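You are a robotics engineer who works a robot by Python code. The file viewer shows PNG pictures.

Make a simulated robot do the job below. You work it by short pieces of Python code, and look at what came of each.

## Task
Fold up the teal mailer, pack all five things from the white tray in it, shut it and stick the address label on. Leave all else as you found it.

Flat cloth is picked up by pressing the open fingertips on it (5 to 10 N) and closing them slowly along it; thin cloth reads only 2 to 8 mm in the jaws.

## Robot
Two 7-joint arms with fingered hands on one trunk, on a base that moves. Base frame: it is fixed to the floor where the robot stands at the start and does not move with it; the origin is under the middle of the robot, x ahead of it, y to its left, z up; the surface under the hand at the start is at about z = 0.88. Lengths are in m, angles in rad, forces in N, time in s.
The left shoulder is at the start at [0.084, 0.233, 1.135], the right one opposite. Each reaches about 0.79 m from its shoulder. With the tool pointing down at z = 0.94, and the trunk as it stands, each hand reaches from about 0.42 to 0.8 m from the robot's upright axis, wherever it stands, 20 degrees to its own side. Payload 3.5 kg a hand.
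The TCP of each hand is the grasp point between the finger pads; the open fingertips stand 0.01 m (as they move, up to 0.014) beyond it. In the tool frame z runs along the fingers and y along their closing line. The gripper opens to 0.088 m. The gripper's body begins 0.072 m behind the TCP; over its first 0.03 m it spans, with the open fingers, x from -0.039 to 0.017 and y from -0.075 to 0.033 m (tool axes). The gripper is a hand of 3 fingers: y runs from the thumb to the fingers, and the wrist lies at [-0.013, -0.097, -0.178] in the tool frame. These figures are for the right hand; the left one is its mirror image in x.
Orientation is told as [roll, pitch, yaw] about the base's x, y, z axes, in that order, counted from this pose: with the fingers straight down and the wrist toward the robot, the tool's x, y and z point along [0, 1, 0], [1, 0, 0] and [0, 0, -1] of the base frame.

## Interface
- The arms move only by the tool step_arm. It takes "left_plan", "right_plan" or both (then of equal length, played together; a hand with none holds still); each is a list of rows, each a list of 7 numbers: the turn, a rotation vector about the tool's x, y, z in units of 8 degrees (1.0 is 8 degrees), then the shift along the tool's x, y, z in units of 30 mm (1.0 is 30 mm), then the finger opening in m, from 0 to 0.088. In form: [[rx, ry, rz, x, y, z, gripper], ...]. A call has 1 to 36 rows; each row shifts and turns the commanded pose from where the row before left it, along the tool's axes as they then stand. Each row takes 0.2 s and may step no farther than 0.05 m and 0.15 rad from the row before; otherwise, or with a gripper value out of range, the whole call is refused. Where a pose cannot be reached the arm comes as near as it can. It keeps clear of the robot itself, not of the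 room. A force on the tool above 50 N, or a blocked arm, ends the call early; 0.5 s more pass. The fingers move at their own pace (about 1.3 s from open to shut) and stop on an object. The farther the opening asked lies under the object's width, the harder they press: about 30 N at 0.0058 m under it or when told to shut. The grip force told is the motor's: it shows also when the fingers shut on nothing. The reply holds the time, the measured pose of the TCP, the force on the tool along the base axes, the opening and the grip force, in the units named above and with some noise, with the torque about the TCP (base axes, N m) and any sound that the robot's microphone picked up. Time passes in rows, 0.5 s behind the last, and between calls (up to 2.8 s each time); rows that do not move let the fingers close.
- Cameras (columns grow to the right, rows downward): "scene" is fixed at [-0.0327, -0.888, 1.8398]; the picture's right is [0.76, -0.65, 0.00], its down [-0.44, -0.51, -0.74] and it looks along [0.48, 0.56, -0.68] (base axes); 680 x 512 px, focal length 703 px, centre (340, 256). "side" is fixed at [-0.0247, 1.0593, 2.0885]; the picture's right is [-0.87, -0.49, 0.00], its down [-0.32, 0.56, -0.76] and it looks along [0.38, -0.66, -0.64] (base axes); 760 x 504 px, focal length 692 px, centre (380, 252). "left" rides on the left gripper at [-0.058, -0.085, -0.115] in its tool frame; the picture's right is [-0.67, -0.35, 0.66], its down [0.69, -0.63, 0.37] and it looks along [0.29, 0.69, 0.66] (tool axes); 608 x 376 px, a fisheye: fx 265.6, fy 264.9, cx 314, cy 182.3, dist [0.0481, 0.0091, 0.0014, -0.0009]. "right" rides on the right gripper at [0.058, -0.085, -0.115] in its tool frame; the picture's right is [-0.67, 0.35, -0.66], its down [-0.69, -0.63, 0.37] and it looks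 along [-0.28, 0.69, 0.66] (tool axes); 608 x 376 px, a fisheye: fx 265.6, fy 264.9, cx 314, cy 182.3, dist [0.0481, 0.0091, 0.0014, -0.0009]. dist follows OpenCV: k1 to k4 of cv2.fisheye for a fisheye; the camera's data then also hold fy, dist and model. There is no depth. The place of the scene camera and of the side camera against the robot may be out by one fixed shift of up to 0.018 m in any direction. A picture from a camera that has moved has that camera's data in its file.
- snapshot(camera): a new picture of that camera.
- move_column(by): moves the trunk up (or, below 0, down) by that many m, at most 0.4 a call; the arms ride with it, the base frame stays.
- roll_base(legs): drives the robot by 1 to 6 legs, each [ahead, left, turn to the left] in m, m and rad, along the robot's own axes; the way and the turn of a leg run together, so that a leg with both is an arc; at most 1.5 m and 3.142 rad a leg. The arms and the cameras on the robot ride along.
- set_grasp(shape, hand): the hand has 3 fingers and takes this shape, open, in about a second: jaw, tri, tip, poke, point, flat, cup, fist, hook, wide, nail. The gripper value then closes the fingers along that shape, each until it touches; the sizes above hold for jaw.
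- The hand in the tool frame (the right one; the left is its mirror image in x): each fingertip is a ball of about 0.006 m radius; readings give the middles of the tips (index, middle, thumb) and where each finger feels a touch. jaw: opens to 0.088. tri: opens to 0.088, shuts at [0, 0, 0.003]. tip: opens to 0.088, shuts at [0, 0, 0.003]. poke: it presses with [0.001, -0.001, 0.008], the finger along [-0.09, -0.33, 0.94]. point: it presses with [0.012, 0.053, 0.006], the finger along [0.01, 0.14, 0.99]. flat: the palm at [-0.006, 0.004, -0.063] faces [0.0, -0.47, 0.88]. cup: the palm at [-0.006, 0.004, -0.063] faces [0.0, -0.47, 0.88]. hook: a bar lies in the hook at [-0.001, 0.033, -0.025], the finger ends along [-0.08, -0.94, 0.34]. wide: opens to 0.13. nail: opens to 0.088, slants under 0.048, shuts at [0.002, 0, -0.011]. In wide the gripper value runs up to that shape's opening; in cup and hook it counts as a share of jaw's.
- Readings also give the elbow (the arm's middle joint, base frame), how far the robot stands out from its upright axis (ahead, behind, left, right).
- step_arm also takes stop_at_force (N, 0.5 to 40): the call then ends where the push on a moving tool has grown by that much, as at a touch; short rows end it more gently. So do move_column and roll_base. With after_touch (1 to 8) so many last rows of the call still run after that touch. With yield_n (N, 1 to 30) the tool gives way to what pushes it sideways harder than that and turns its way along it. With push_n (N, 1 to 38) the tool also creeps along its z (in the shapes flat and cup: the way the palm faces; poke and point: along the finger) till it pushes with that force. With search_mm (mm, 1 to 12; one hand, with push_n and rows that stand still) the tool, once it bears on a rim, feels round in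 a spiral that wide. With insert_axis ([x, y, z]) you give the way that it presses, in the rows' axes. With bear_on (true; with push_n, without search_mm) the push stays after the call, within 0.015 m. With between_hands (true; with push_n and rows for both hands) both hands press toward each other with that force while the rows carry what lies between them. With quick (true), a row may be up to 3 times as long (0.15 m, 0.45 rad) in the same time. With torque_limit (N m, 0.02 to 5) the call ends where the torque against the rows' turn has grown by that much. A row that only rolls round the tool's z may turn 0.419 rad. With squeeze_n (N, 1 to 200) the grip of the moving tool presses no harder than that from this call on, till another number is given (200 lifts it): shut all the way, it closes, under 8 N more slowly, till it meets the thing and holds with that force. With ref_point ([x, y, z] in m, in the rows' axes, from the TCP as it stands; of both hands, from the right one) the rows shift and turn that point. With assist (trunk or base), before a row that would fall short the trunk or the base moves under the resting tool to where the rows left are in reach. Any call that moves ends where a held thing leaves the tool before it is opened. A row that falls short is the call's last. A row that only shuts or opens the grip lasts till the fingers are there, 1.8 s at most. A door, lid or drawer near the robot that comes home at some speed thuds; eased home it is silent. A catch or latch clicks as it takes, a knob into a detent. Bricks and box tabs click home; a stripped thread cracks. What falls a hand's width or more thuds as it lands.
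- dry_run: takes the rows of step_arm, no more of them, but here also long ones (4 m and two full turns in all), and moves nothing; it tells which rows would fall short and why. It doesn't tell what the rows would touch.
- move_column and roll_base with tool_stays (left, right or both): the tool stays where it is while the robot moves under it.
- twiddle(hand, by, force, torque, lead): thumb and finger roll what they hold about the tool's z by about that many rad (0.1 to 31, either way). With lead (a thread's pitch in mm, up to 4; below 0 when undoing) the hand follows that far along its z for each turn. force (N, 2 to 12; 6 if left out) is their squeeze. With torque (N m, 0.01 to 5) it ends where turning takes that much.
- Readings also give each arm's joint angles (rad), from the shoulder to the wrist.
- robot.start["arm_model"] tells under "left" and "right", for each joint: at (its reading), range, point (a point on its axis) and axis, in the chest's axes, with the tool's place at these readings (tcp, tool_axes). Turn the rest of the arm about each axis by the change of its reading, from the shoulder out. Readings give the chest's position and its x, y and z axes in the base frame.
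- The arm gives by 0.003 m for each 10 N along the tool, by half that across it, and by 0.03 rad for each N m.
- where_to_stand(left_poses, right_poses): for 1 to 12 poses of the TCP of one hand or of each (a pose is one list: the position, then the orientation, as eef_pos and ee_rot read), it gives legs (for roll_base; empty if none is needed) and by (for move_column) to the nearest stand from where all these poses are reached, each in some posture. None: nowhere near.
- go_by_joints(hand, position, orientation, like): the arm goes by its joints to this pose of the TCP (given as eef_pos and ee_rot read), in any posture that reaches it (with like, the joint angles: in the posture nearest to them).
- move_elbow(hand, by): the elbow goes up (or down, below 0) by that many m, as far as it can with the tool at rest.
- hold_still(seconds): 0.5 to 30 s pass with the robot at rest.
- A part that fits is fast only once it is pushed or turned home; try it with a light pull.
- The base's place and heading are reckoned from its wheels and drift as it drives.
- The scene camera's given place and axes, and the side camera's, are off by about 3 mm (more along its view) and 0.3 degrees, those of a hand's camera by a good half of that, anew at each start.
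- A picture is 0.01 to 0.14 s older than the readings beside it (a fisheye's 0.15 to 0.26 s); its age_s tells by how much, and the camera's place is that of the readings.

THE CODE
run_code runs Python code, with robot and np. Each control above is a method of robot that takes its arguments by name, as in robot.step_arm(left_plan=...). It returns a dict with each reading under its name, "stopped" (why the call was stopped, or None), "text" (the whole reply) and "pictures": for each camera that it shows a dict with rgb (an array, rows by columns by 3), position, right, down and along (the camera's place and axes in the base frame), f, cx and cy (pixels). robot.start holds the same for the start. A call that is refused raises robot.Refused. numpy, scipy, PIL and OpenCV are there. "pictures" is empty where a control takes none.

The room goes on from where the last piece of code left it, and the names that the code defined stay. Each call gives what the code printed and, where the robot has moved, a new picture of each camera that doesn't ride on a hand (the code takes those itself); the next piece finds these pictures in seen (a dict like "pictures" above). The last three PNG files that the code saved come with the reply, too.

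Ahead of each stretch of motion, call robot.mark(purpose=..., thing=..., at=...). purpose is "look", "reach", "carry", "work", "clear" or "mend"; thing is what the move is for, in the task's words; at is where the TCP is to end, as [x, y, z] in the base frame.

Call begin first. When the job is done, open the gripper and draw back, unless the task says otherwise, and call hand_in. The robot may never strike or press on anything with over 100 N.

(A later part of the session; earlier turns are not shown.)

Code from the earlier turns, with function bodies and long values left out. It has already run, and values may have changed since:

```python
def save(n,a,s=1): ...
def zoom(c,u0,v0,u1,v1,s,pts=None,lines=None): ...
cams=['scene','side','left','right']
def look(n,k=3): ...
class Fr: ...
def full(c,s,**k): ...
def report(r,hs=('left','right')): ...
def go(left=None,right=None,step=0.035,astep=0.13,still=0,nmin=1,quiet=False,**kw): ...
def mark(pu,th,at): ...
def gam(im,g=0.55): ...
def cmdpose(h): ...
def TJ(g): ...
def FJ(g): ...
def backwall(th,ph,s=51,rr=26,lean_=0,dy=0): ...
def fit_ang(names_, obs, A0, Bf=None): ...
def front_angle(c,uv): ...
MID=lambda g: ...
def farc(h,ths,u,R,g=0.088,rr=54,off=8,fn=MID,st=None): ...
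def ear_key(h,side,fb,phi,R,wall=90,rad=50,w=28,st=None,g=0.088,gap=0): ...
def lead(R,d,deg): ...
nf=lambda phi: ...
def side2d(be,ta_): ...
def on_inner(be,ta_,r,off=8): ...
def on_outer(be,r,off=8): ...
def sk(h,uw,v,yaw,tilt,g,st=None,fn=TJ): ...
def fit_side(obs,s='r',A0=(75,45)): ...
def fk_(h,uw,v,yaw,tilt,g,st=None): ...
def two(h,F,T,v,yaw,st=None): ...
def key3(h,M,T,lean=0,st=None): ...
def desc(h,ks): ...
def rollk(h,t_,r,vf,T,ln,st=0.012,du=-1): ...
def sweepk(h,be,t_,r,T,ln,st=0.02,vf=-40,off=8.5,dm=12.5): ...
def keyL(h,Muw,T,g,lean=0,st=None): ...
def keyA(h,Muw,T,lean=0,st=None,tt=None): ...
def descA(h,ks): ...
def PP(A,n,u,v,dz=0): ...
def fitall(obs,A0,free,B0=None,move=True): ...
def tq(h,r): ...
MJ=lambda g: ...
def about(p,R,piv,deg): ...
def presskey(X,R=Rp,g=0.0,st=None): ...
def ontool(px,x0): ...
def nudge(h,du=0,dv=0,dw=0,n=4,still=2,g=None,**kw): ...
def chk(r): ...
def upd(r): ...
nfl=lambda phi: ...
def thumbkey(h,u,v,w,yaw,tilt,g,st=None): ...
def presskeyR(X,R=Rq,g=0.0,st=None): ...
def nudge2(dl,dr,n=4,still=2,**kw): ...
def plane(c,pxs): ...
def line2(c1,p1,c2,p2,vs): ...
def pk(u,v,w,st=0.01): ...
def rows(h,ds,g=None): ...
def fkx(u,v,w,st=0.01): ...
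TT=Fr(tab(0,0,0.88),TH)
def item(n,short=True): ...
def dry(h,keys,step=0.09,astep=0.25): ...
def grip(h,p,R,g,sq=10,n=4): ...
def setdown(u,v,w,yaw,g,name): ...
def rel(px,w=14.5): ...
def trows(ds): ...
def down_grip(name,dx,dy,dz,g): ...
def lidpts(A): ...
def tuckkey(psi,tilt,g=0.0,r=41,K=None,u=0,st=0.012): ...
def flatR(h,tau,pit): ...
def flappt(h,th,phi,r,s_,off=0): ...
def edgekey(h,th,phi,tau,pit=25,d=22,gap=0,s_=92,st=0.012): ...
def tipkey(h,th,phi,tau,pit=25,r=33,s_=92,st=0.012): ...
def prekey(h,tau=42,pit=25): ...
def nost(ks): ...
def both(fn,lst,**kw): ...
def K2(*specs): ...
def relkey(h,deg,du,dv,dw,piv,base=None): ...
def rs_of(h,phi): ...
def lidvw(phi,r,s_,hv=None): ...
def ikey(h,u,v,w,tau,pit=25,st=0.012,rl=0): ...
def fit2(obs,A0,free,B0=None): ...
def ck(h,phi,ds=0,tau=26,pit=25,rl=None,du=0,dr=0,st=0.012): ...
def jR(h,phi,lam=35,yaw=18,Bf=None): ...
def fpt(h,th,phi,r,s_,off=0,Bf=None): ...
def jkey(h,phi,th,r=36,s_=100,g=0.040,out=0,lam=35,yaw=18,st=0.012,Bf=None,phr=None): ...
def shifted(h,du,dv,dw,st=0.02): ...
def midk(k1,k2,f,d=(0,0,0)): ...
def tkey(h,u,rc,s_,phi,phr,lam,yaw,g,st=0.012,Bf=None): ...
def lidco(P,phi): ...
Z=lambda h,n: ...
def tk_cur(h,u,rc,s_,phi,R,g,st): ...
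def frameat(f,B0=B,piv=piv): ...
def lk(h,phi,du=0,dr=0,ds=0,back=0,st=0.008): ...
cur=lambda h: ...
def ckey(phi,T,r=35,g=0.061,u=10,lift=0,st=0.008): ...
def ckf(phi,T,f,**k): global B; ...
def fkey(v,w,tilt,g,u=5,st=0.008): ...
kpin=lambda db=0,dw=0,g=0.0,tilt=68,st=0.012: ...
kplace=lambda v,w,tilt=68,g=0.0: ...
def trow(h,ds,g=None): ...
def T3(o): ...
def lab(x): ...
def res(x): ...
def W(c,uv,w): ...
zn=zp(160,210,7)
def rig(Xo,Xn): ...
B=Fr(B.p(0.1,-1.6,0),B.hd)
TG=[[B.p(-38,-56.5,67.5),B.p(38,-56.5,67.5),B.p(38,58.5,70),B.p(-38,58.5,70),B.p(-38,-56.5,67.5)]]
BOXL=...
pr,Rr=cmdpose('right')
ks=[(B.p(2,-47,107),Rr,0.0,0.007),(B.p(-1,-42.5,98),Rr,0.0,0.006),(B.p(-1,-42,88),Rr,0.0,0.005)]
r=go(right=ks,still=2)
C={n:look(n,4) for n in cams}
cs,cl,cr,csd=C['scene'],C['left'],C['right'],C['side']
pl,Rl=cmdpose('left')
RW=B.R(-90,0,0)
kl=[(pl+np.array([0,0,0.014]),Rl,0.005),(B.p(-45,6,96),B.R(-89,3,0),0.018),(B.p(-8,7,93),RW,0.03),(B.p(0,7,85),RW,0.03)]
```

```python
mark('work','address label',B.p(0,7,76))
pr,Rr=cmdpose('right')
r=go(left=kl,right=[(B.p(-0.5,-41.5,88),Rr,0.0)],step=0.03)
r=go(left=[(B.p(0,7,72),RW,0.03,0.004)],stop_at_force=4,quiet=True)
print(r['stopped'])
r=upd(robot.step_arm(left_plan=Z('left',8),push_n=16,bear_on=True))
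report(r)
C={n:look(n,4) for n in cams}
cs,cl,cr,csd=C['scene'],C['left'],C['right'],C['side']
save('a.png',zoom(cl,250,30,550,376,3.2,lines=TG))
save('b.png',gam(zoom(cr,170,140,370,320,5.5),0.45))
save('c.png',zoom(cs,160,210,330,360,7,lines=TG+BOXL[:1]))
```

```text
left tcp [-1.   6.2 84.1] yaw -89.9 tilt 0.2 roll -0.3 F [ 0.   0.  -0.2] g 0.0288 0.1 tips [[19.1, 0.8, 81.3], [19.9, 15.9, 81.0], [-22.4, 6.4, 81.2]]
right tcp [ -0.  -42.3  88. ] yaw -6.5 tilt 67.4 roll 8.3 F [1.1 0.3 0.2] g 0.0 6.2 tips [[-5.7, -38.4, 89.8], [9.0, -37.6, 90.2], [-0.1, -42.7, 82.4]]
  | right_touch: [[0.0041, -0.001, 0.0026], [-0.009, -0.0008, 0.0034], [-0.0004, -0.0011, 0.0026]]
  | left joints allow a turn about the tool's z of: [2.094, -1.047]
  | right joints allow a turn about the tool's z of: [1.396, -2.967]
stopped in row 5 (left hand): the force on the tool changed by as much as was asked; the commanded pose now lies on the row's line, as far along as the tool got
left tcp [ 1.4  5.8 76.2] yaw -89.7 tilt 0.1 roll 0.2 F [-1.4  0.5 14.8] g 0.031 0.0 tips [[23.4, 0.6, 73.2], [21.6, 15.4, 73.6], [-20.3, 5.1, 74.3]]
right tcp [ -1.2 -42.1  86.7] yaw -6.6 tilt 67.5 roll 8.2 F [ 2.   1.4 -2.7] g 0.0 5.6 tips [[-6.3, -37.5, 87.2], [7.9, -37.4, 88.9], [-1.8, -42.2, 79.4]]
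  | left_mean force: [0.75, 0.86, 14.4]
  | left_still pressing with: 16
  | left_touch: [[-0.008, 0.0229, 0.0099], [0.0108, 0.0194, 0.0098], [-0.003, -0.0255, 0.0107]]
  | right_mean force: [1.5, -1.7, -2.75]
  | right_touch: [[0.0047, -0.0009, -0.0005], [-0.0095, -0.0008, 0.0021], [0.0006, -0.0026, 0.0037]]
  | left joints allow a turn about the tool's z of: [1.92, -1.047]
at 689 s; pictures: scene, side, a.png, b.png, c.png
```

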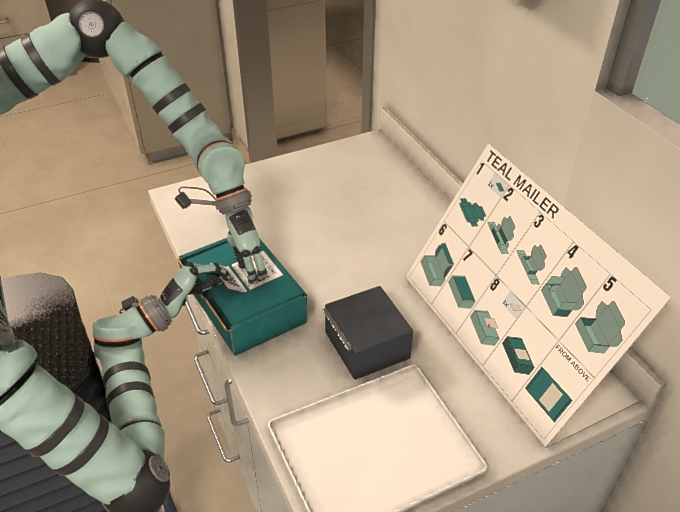

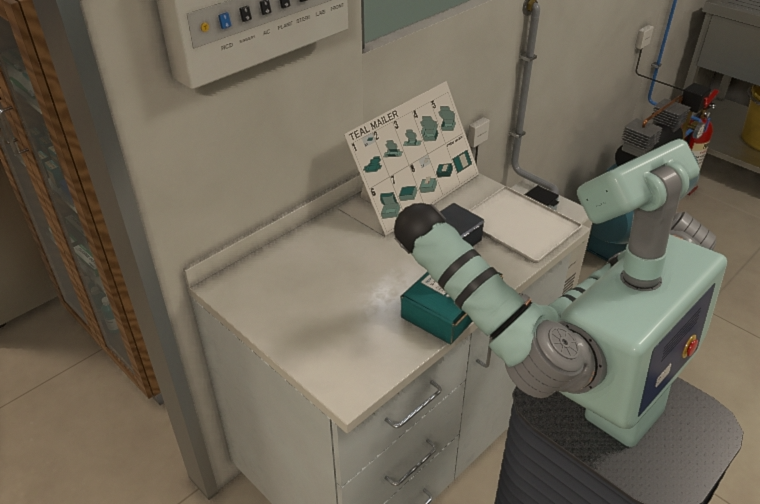

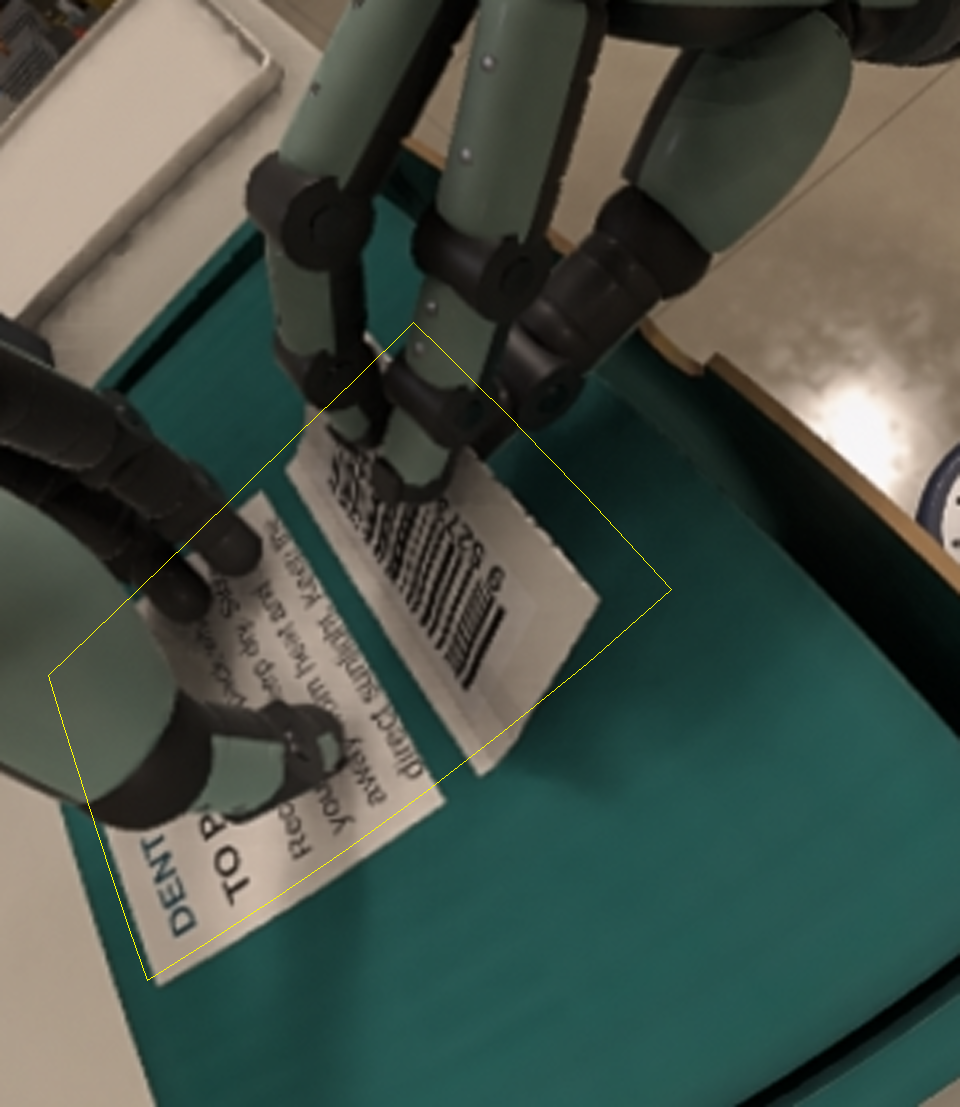

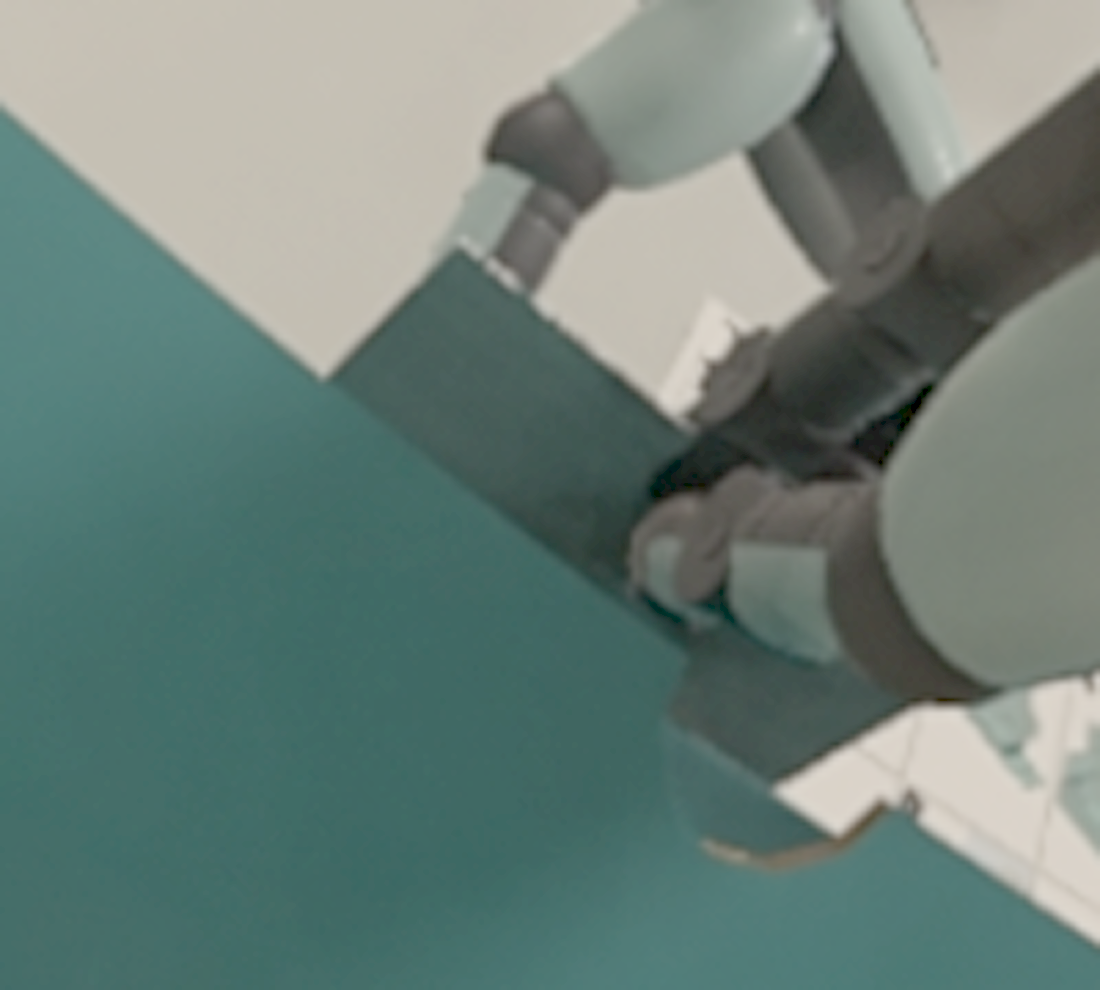

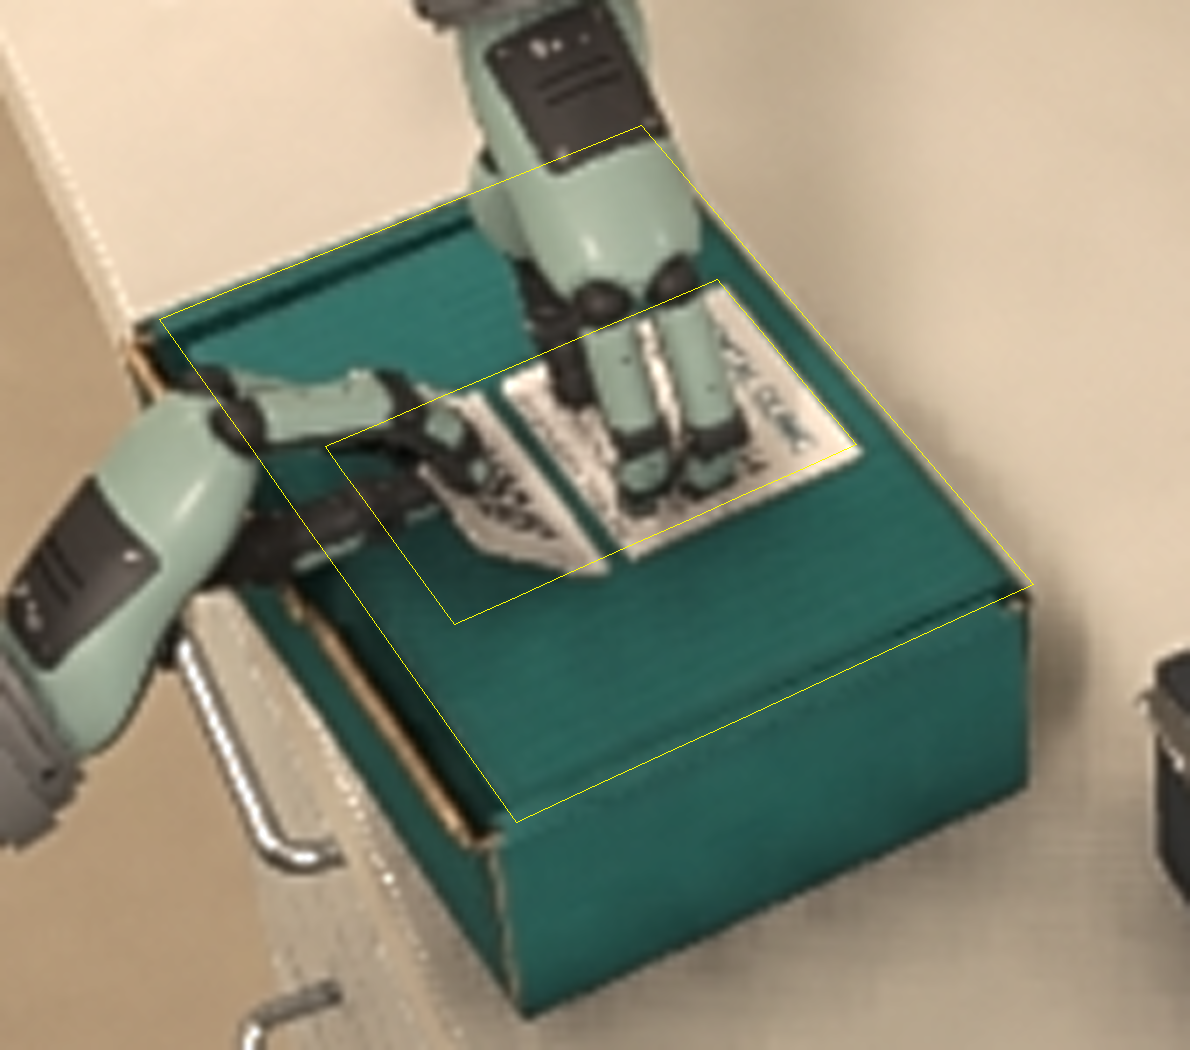

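```python
pr,Rr=cmdpose('right'); x0=B.inv(pr); print(x0)
x1=x0+np.array([0,3,9.5])
ks=[(B.p(*(x0+(x1-x0)*f_)),Rr,g_) for f_,g_ in zip((0.2,0.45,0.75,1.0),(0.007,0.013,0.019,0.025))]
mark('clear','address label',B.p(0,-75,98))
r=go(right=ks,still=3)
report(r,['left'])
C={n:look(n,4) for n in cams}
cs,cl,cr,csd=C['scene'],C['left'],C['right'],C['side']
save('a.png',zoom(cl,250,30,550,376,3.2,lines=TG))
save('b.png',gam(zoom(cr,170,140,370,320,5.5),0.45))
save('c.png',zoom(cs,160,210,330,360,7,lines=TG+BOXL[:1]))
```

```text
[ -1.3896 -42.6824  87.2604]
right tcp [ -1.3 -39.5  96.7] yaw -6.5 tilt 67.6 roll 8.3 F [1.5 0.4 0.3] g 0.0311 0.0 tips [[-6.0, -29.9, 112.7], [8.2, -29.1, 111.7], [-2.0, -47.7, 72.8]]
  | left_mean force: [0.86, 1.31, 16.16]
  | left_still pressing with: 16
  | left_touch: [-, [0.0125, 0.0188, 0.0095], [-0.0027, -0.0241, 0.0097]]
  | right_mean force: [1.21, -1.25, -1.23]
  | right_touch: [-, -, [0.0001, -0.0202, 0.002]]
  | right joints allow a turn about the tool's z of: [1.222, -2.967]
left tcp [ 1.6  5.9 76.5] yaw -89.7 tilt 0.1 roll 0.2 F [-0.6 -0.2 15.6] g 0.0297 0.0 tips [[23.7, 0.7, 73.5], [21.9, 15.5, 73.9], [-18.7, 5.8, 73.4]]
  | left_mean force: [0.86, 1.31, 16.16]
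  | left_still pressing with: 16
  | left_touch: [-, [0.0125, 0.0188, 0.0095], [-0.0027, -0.0241, 0.0097]]
  | right_mean force: [1.21, -1.25, -1.23]
  | right_touch: [-, -, [0.0001, -0.0202, 0.002]]
  | right joints allow a turn about the tool's z of: [1.222, -2.967]
at 691 s; pictures: scene, side, a.png, b.png, c.png
```

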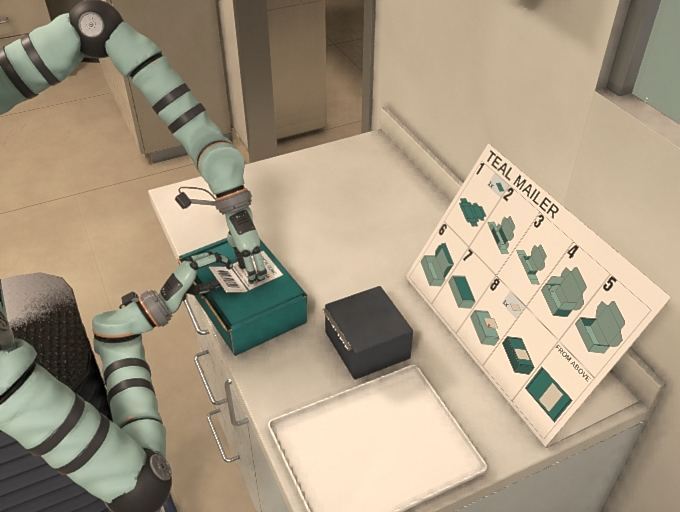

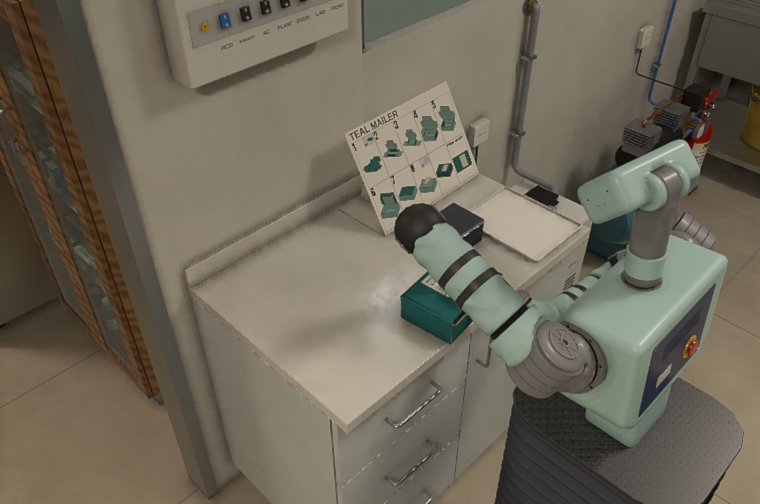

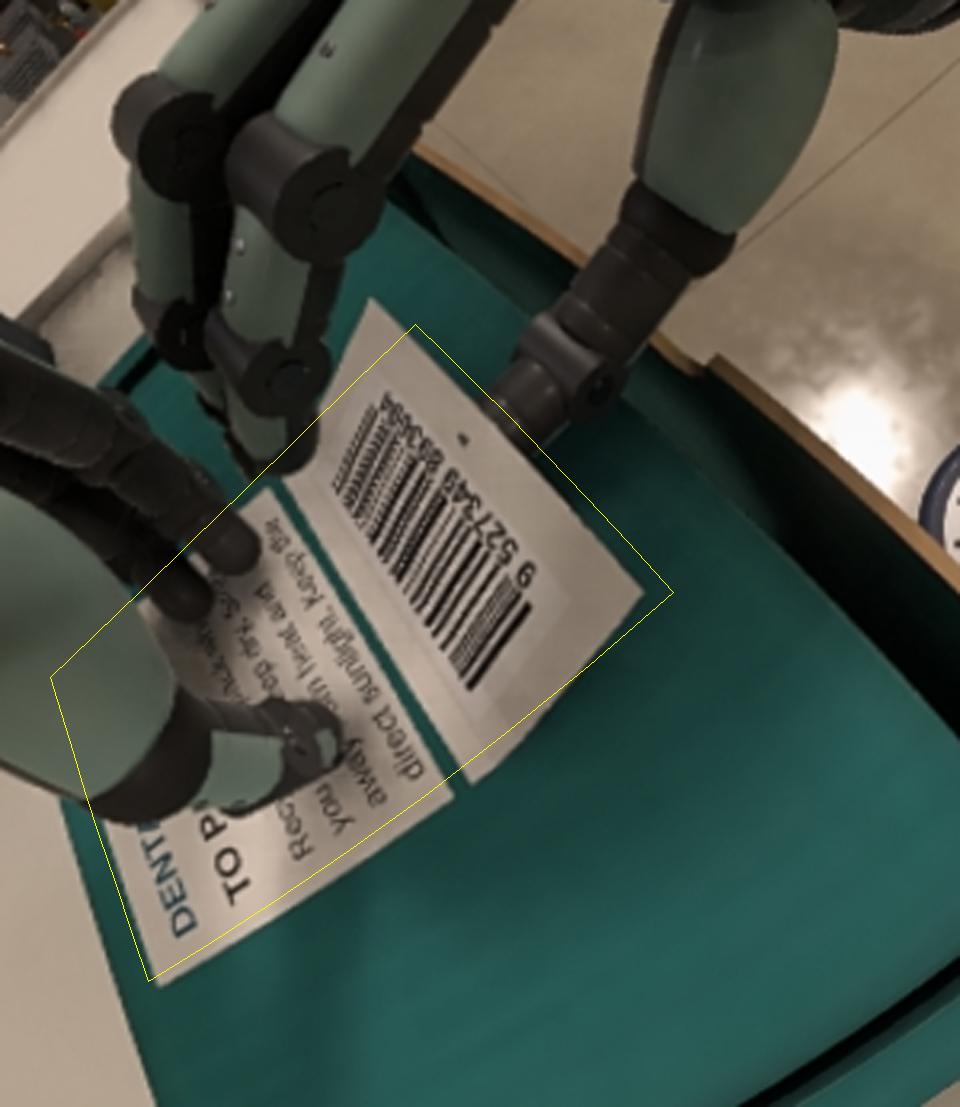

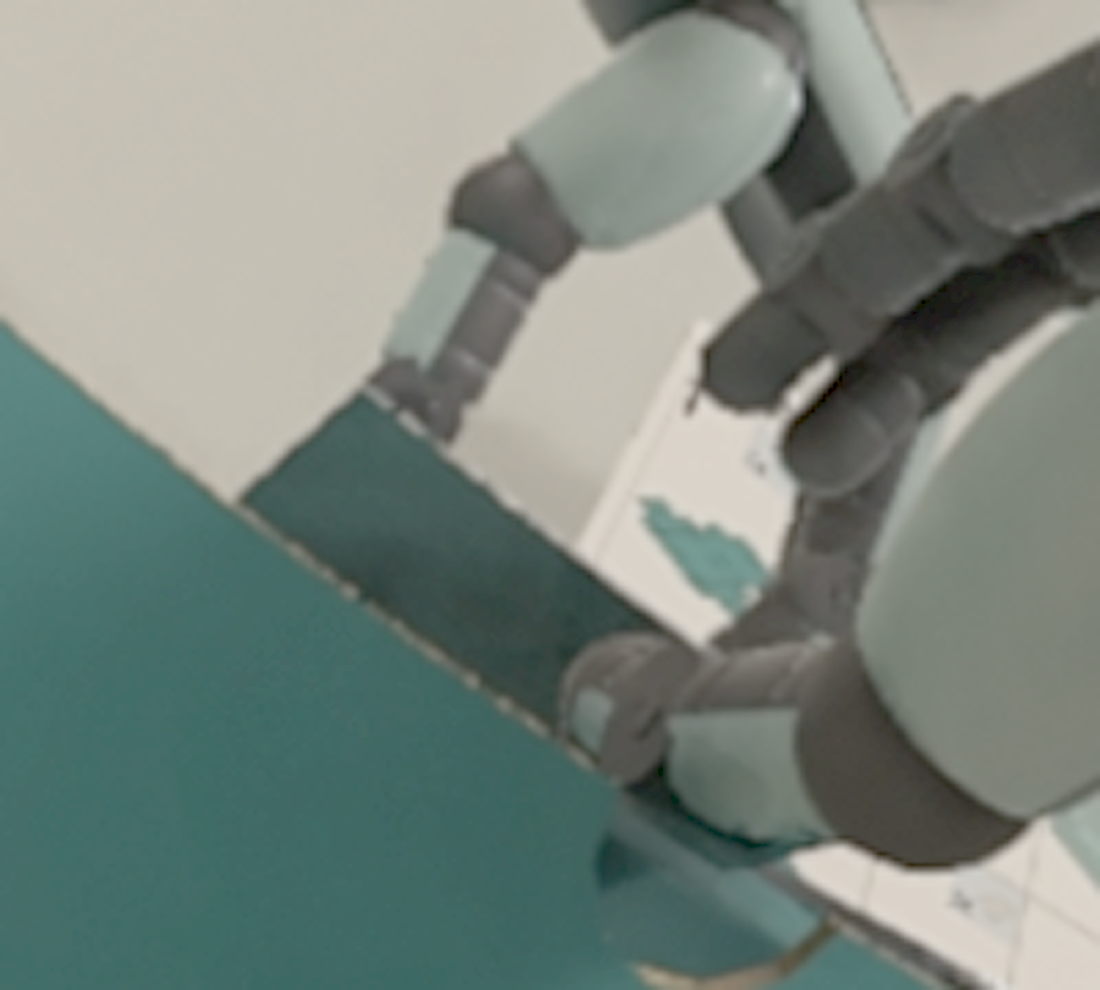

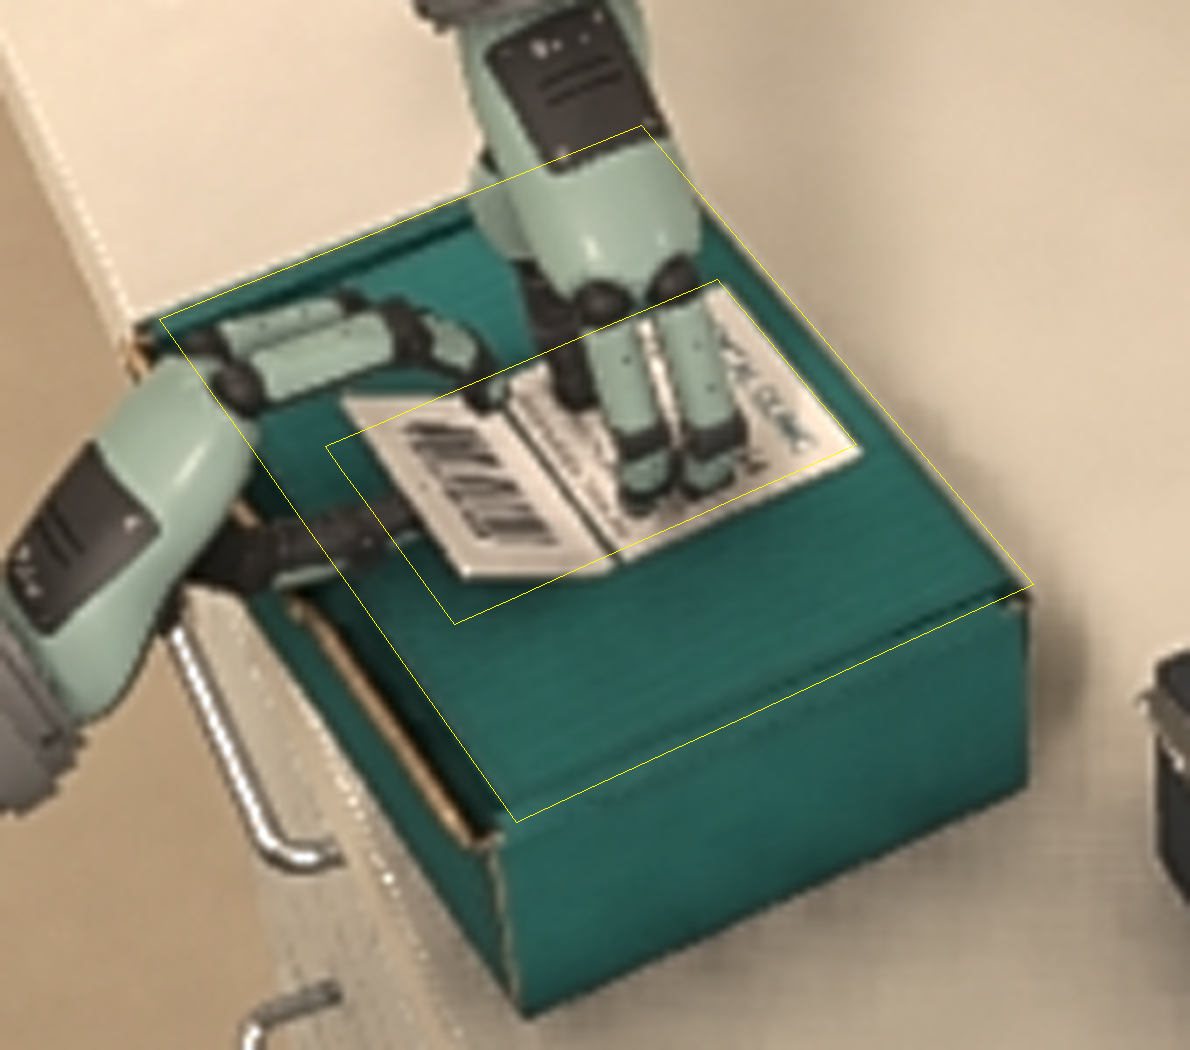

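```python
pr,Rr=cmdpose('right'); x0=B.inv(pr); print(x0)
ks=[(B.p(*(x0+np.array([0,-16,1.0]))),Rr,0.025,0.003)]
r=go(right=ks,still=2,stop_at_force=4)
report(r,['left'])
C={n:look(n,4) for n in cams}
cs,cl,cr,csd=C['scene'],C['left'],C['right'],C['side']
save('a.png',zoom(cl,250,30,550,376,3.2,lines=TG))
save('b.png',gam(zoom(cr,170,140,370,320,5.5),0.45))
save('c.png',zoom(cs,160,210,330,360,7,lines=TG+BOXL[:1]))
```

```text
[ -1.4235 -39.9887  96.981 ]
right tcp [ -0.6 -54.7  98.1] yaw -6.5 tilt 67.6 roll 8.3 F [-0.6  0.6 -0.2] g 0.0254 0.1 tips [[-5.3, -45.1, 114.0], [8.9, -44.3, 113.1], [-1.8, -58.9, 79.6]]
  | left_mean force: [0.45, 1.11, 15.9]
  | left_still pressing with: 16
  | left_touch: [-, [0.0107, 0.0191, 0.009], [-0.0029, -0.024, 0.0093]]
  | right_mean force: [-0.06, 0.13, -0.06]
  | right joints allow a turn about the tool's z of: [1.222, -3.142]
left tcp [ 1.5  5.6 76.2] yaw -89.7 tilt 0.1 roll 0.2 F [-1.4 -0.2 14.1] g 0.0314 0.0 tips [[23.5, 0.4, 73.2], [21.7, 15.2, 73.6], [-19.1, 6.0, 74.7]]
  | left_mean force: [0.45, 1.11, 15.9]
  | left_still pressing with: 16
  | left_touch: [-, [0.0107, 0.0191, 0.009], [-0.0029, -0.024, 0.0093]]
  | right_mean force: [-0.06, 0.13, -0.06]
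  | right joints allow a turn about the tool's z of: [1.222, -3.142]
at 693 s; pictures: scene, side, a.png, b.png, c.png
```

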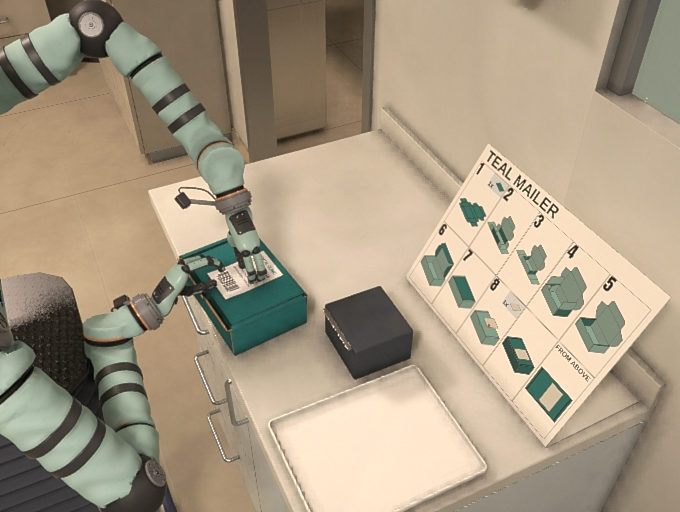

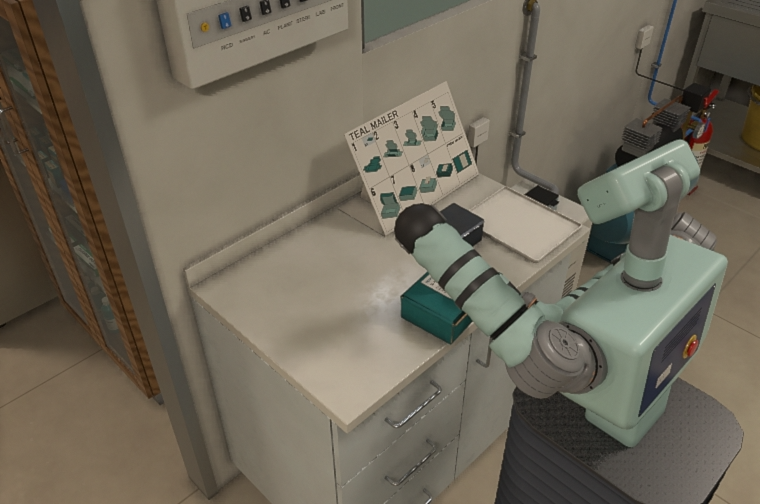

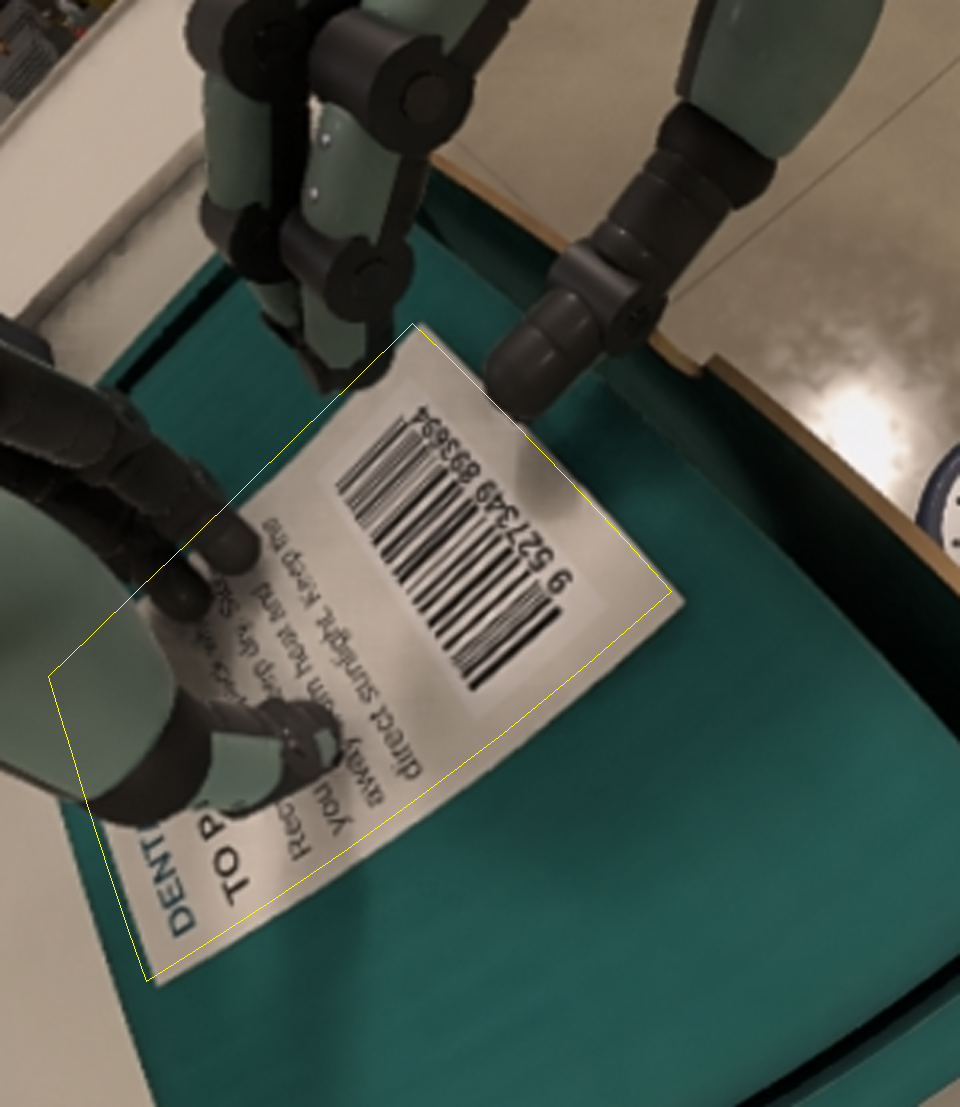

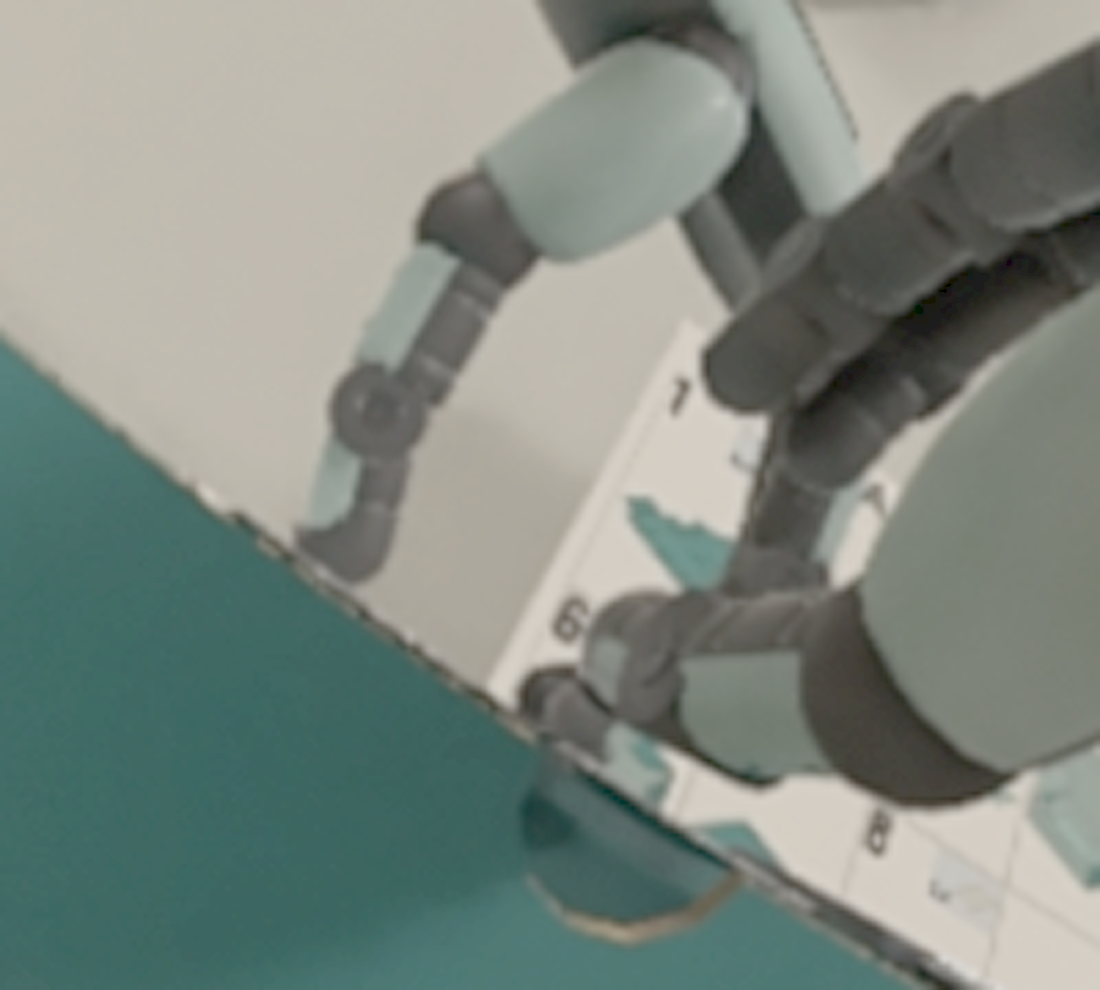

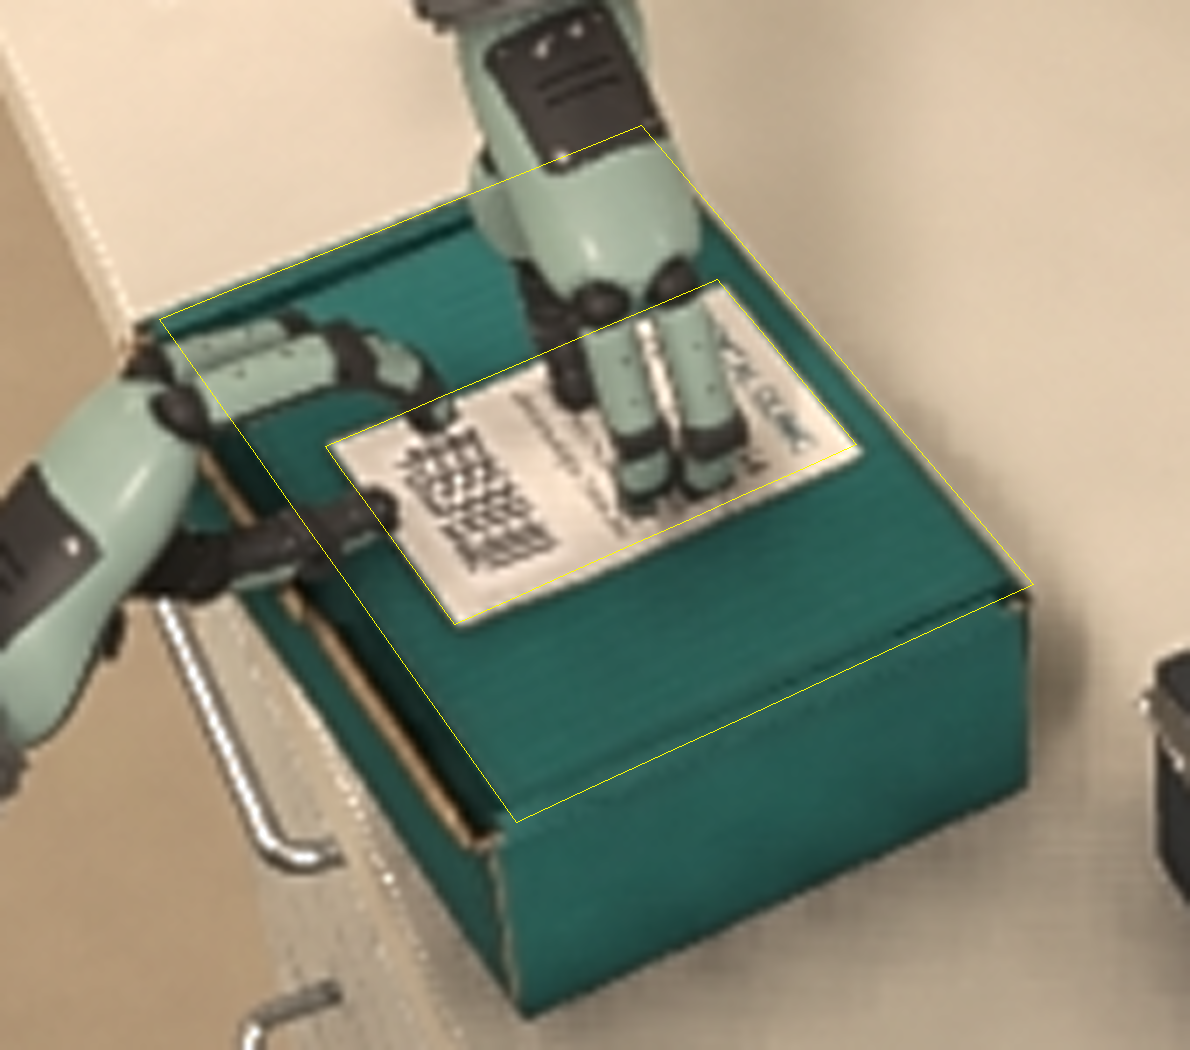

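```python
new3=[((1028,593),70),((527,1020),0),((503,841),68),((137,328),70),((1030,786),0)]
ref3=[((1047,583),70),((543,1008),0),((522,830),68),((153,318),70),((1043,777),0)]
th_,t_,e_=rig(np.array([W(cs,zn(*a),w) for a,w in ref3]),np.array([W(cs,zn(*a),w) for a,w in new3])); print(th_,t_)
B=Fr(B.p(t_[0],t_[1],0),B.hd+np.radians(th_))
def overlays():
    global TG,BOXL
    TG=[[B.p(-38,-56.5,67.5),B.p(38,-56.5,67.5),B.p(38,58.5,70),B.p(-38,58.5,70),B.p(-38,-56.5,67.5)]]
    BOXL=[[B.p(-106,-73,68),B.p(106,-73,68),B.p(106,71,70),B.p(-106,71,70),B.p(-106,-73,68)],[B.p(106,-73,68),B.p(106,-73,0),B.p(106,71,0),B.p(106,71,70)]]
overlays()
print(TT.inv(B.p(0,0,0)),[TT.inv(B.p(u_,v_,0)).round(0) for u_,v_ in ((-106,-73),(106,-73),(106,110))])
pr,Rr=cmdpose('right'); pl,Rl=cmdpose('left'); print(B.inv(pr),B.inv(pl))
kr=[(B.p(0,-92,97),Rr,0.025),(B.p(0,-107,78),Rr,0.012),(B.p(0,-107,52),Rr,0.005),(B.p(0,-99,42),Rr,0.005)]
kpush=[(B.p(0,-48,42),Rr,0.005,0.01)]
kl=[(pl+np.array([0,0,0.016]),Rl,0.03),(B.p(0,82,95),RW,0.03)]
print(dry('right',kr+kpush)); print(dry('left',kl+[(B.p(0,84,77),RW,0.03),(B.p(0,-10,76),RW,0.03)]))
```

```text
0.0710300880318602 [ 0.9167 -5.2508]
[415.1431  80.5142   0.    ] [array([320.,  -6.,   0.]), array([530.,  22.,   0.]), array([506., 203.,   0.])]
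[ -1.6023 -49.472   98.1   ] [ 0.7559 10.8428 71.43  ]
every row is in reach
every row is in reach
at 693 s; pictures: scene, side
```

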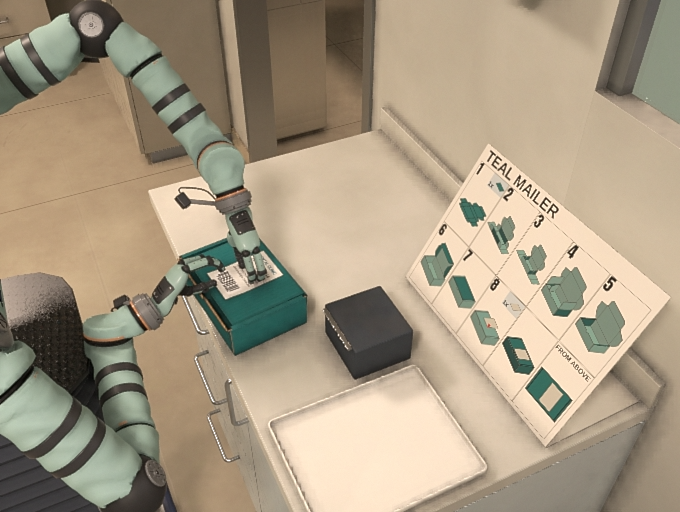

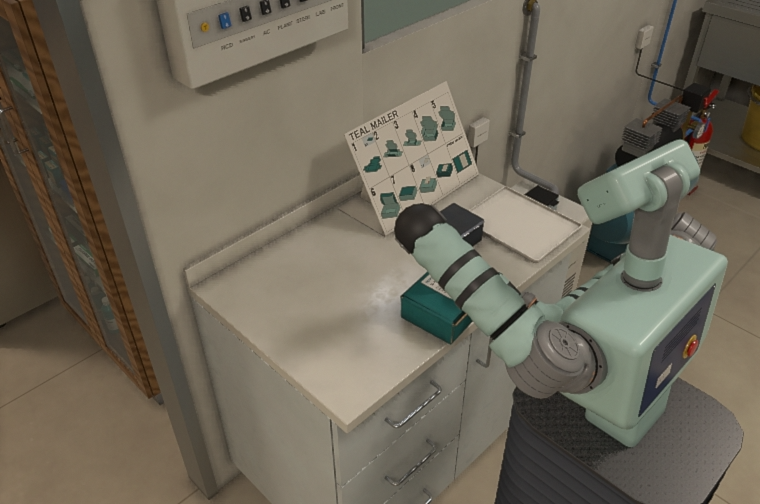

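```python
mark('reach','teal mailer',kr[-1][0])
kl=[(B.p(0.7,11,92),Rl,0.03),(B.p(0,60,97),RW,0.03),(B.p(0,82,95),RW,0.03)]
r=go(left=kl,right=kr,step=0.025)
if not r['stopped']:
    mark('work','teal mailer',kpush[-1][0])
    r=go(right=kpush,stop_at_force=12,still=2)
C={n:look(n,4) for n in cams}
cs,cl,cr,csd=C['scene'],C['left'],C['right'],C['side']
save('a.png',zoom(cl,250,0,608,376,3,lines=TG))
save('b.png',full(cr,2))
save('c.png',zoom(cs,160,200,340,360,6.5,lines=TG+BOXL[:1]))
```

```text
left tcp [ 0.7 82.5 93.2] yaw -90.0 tilt 0.1 roll -0.3 F [ 0.2 -0.3 -0.9] g 0.0314 0.2 tips [[22.7, 77.2, 90.2], [21.8, 92.0, 90.1], [-20.8, 82.9, 90.7]]
right tcp [ -0.2 -98.9  41.1] yaw -6.6 tilt 67.5 roll 8.3 F [0.  0.4 1.2] g 0.0077 1.4 tips [[-5.0, -92.8, 48.0], [9.1, -92.1, 48.6], [-0.3, -100.6, 31.8]]
  | left joints allow a turn about the tool's z of: [0.698, -0.873]
  | right joints allow a turn about the tool's z of: [1.222, -3.316]
right tcp [ -0.1 -49.4  43.8] yaw -6.5 tilt 67.5 roll 8.3 F [-0.2 -0.5 -0.2] g 0.0057 0.0 tips [[-4.8, -42.1, 50.8], [9.0, -43.5, 49.8], [-0.2, -51.1, 34.5]]
  | left_mean force: [0.04, -0.04, 0.4]
  | right_mean force: [-0.18, -0.05, -0.21]
  | right_touch: [[0.0017, 0.0114, 0.0098], -, -]
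  | right joints allow a turn about the tool's z of: [1.396, -2.967]
at 698 s; pictures: scene, side, a.png, b.png, c.png
```

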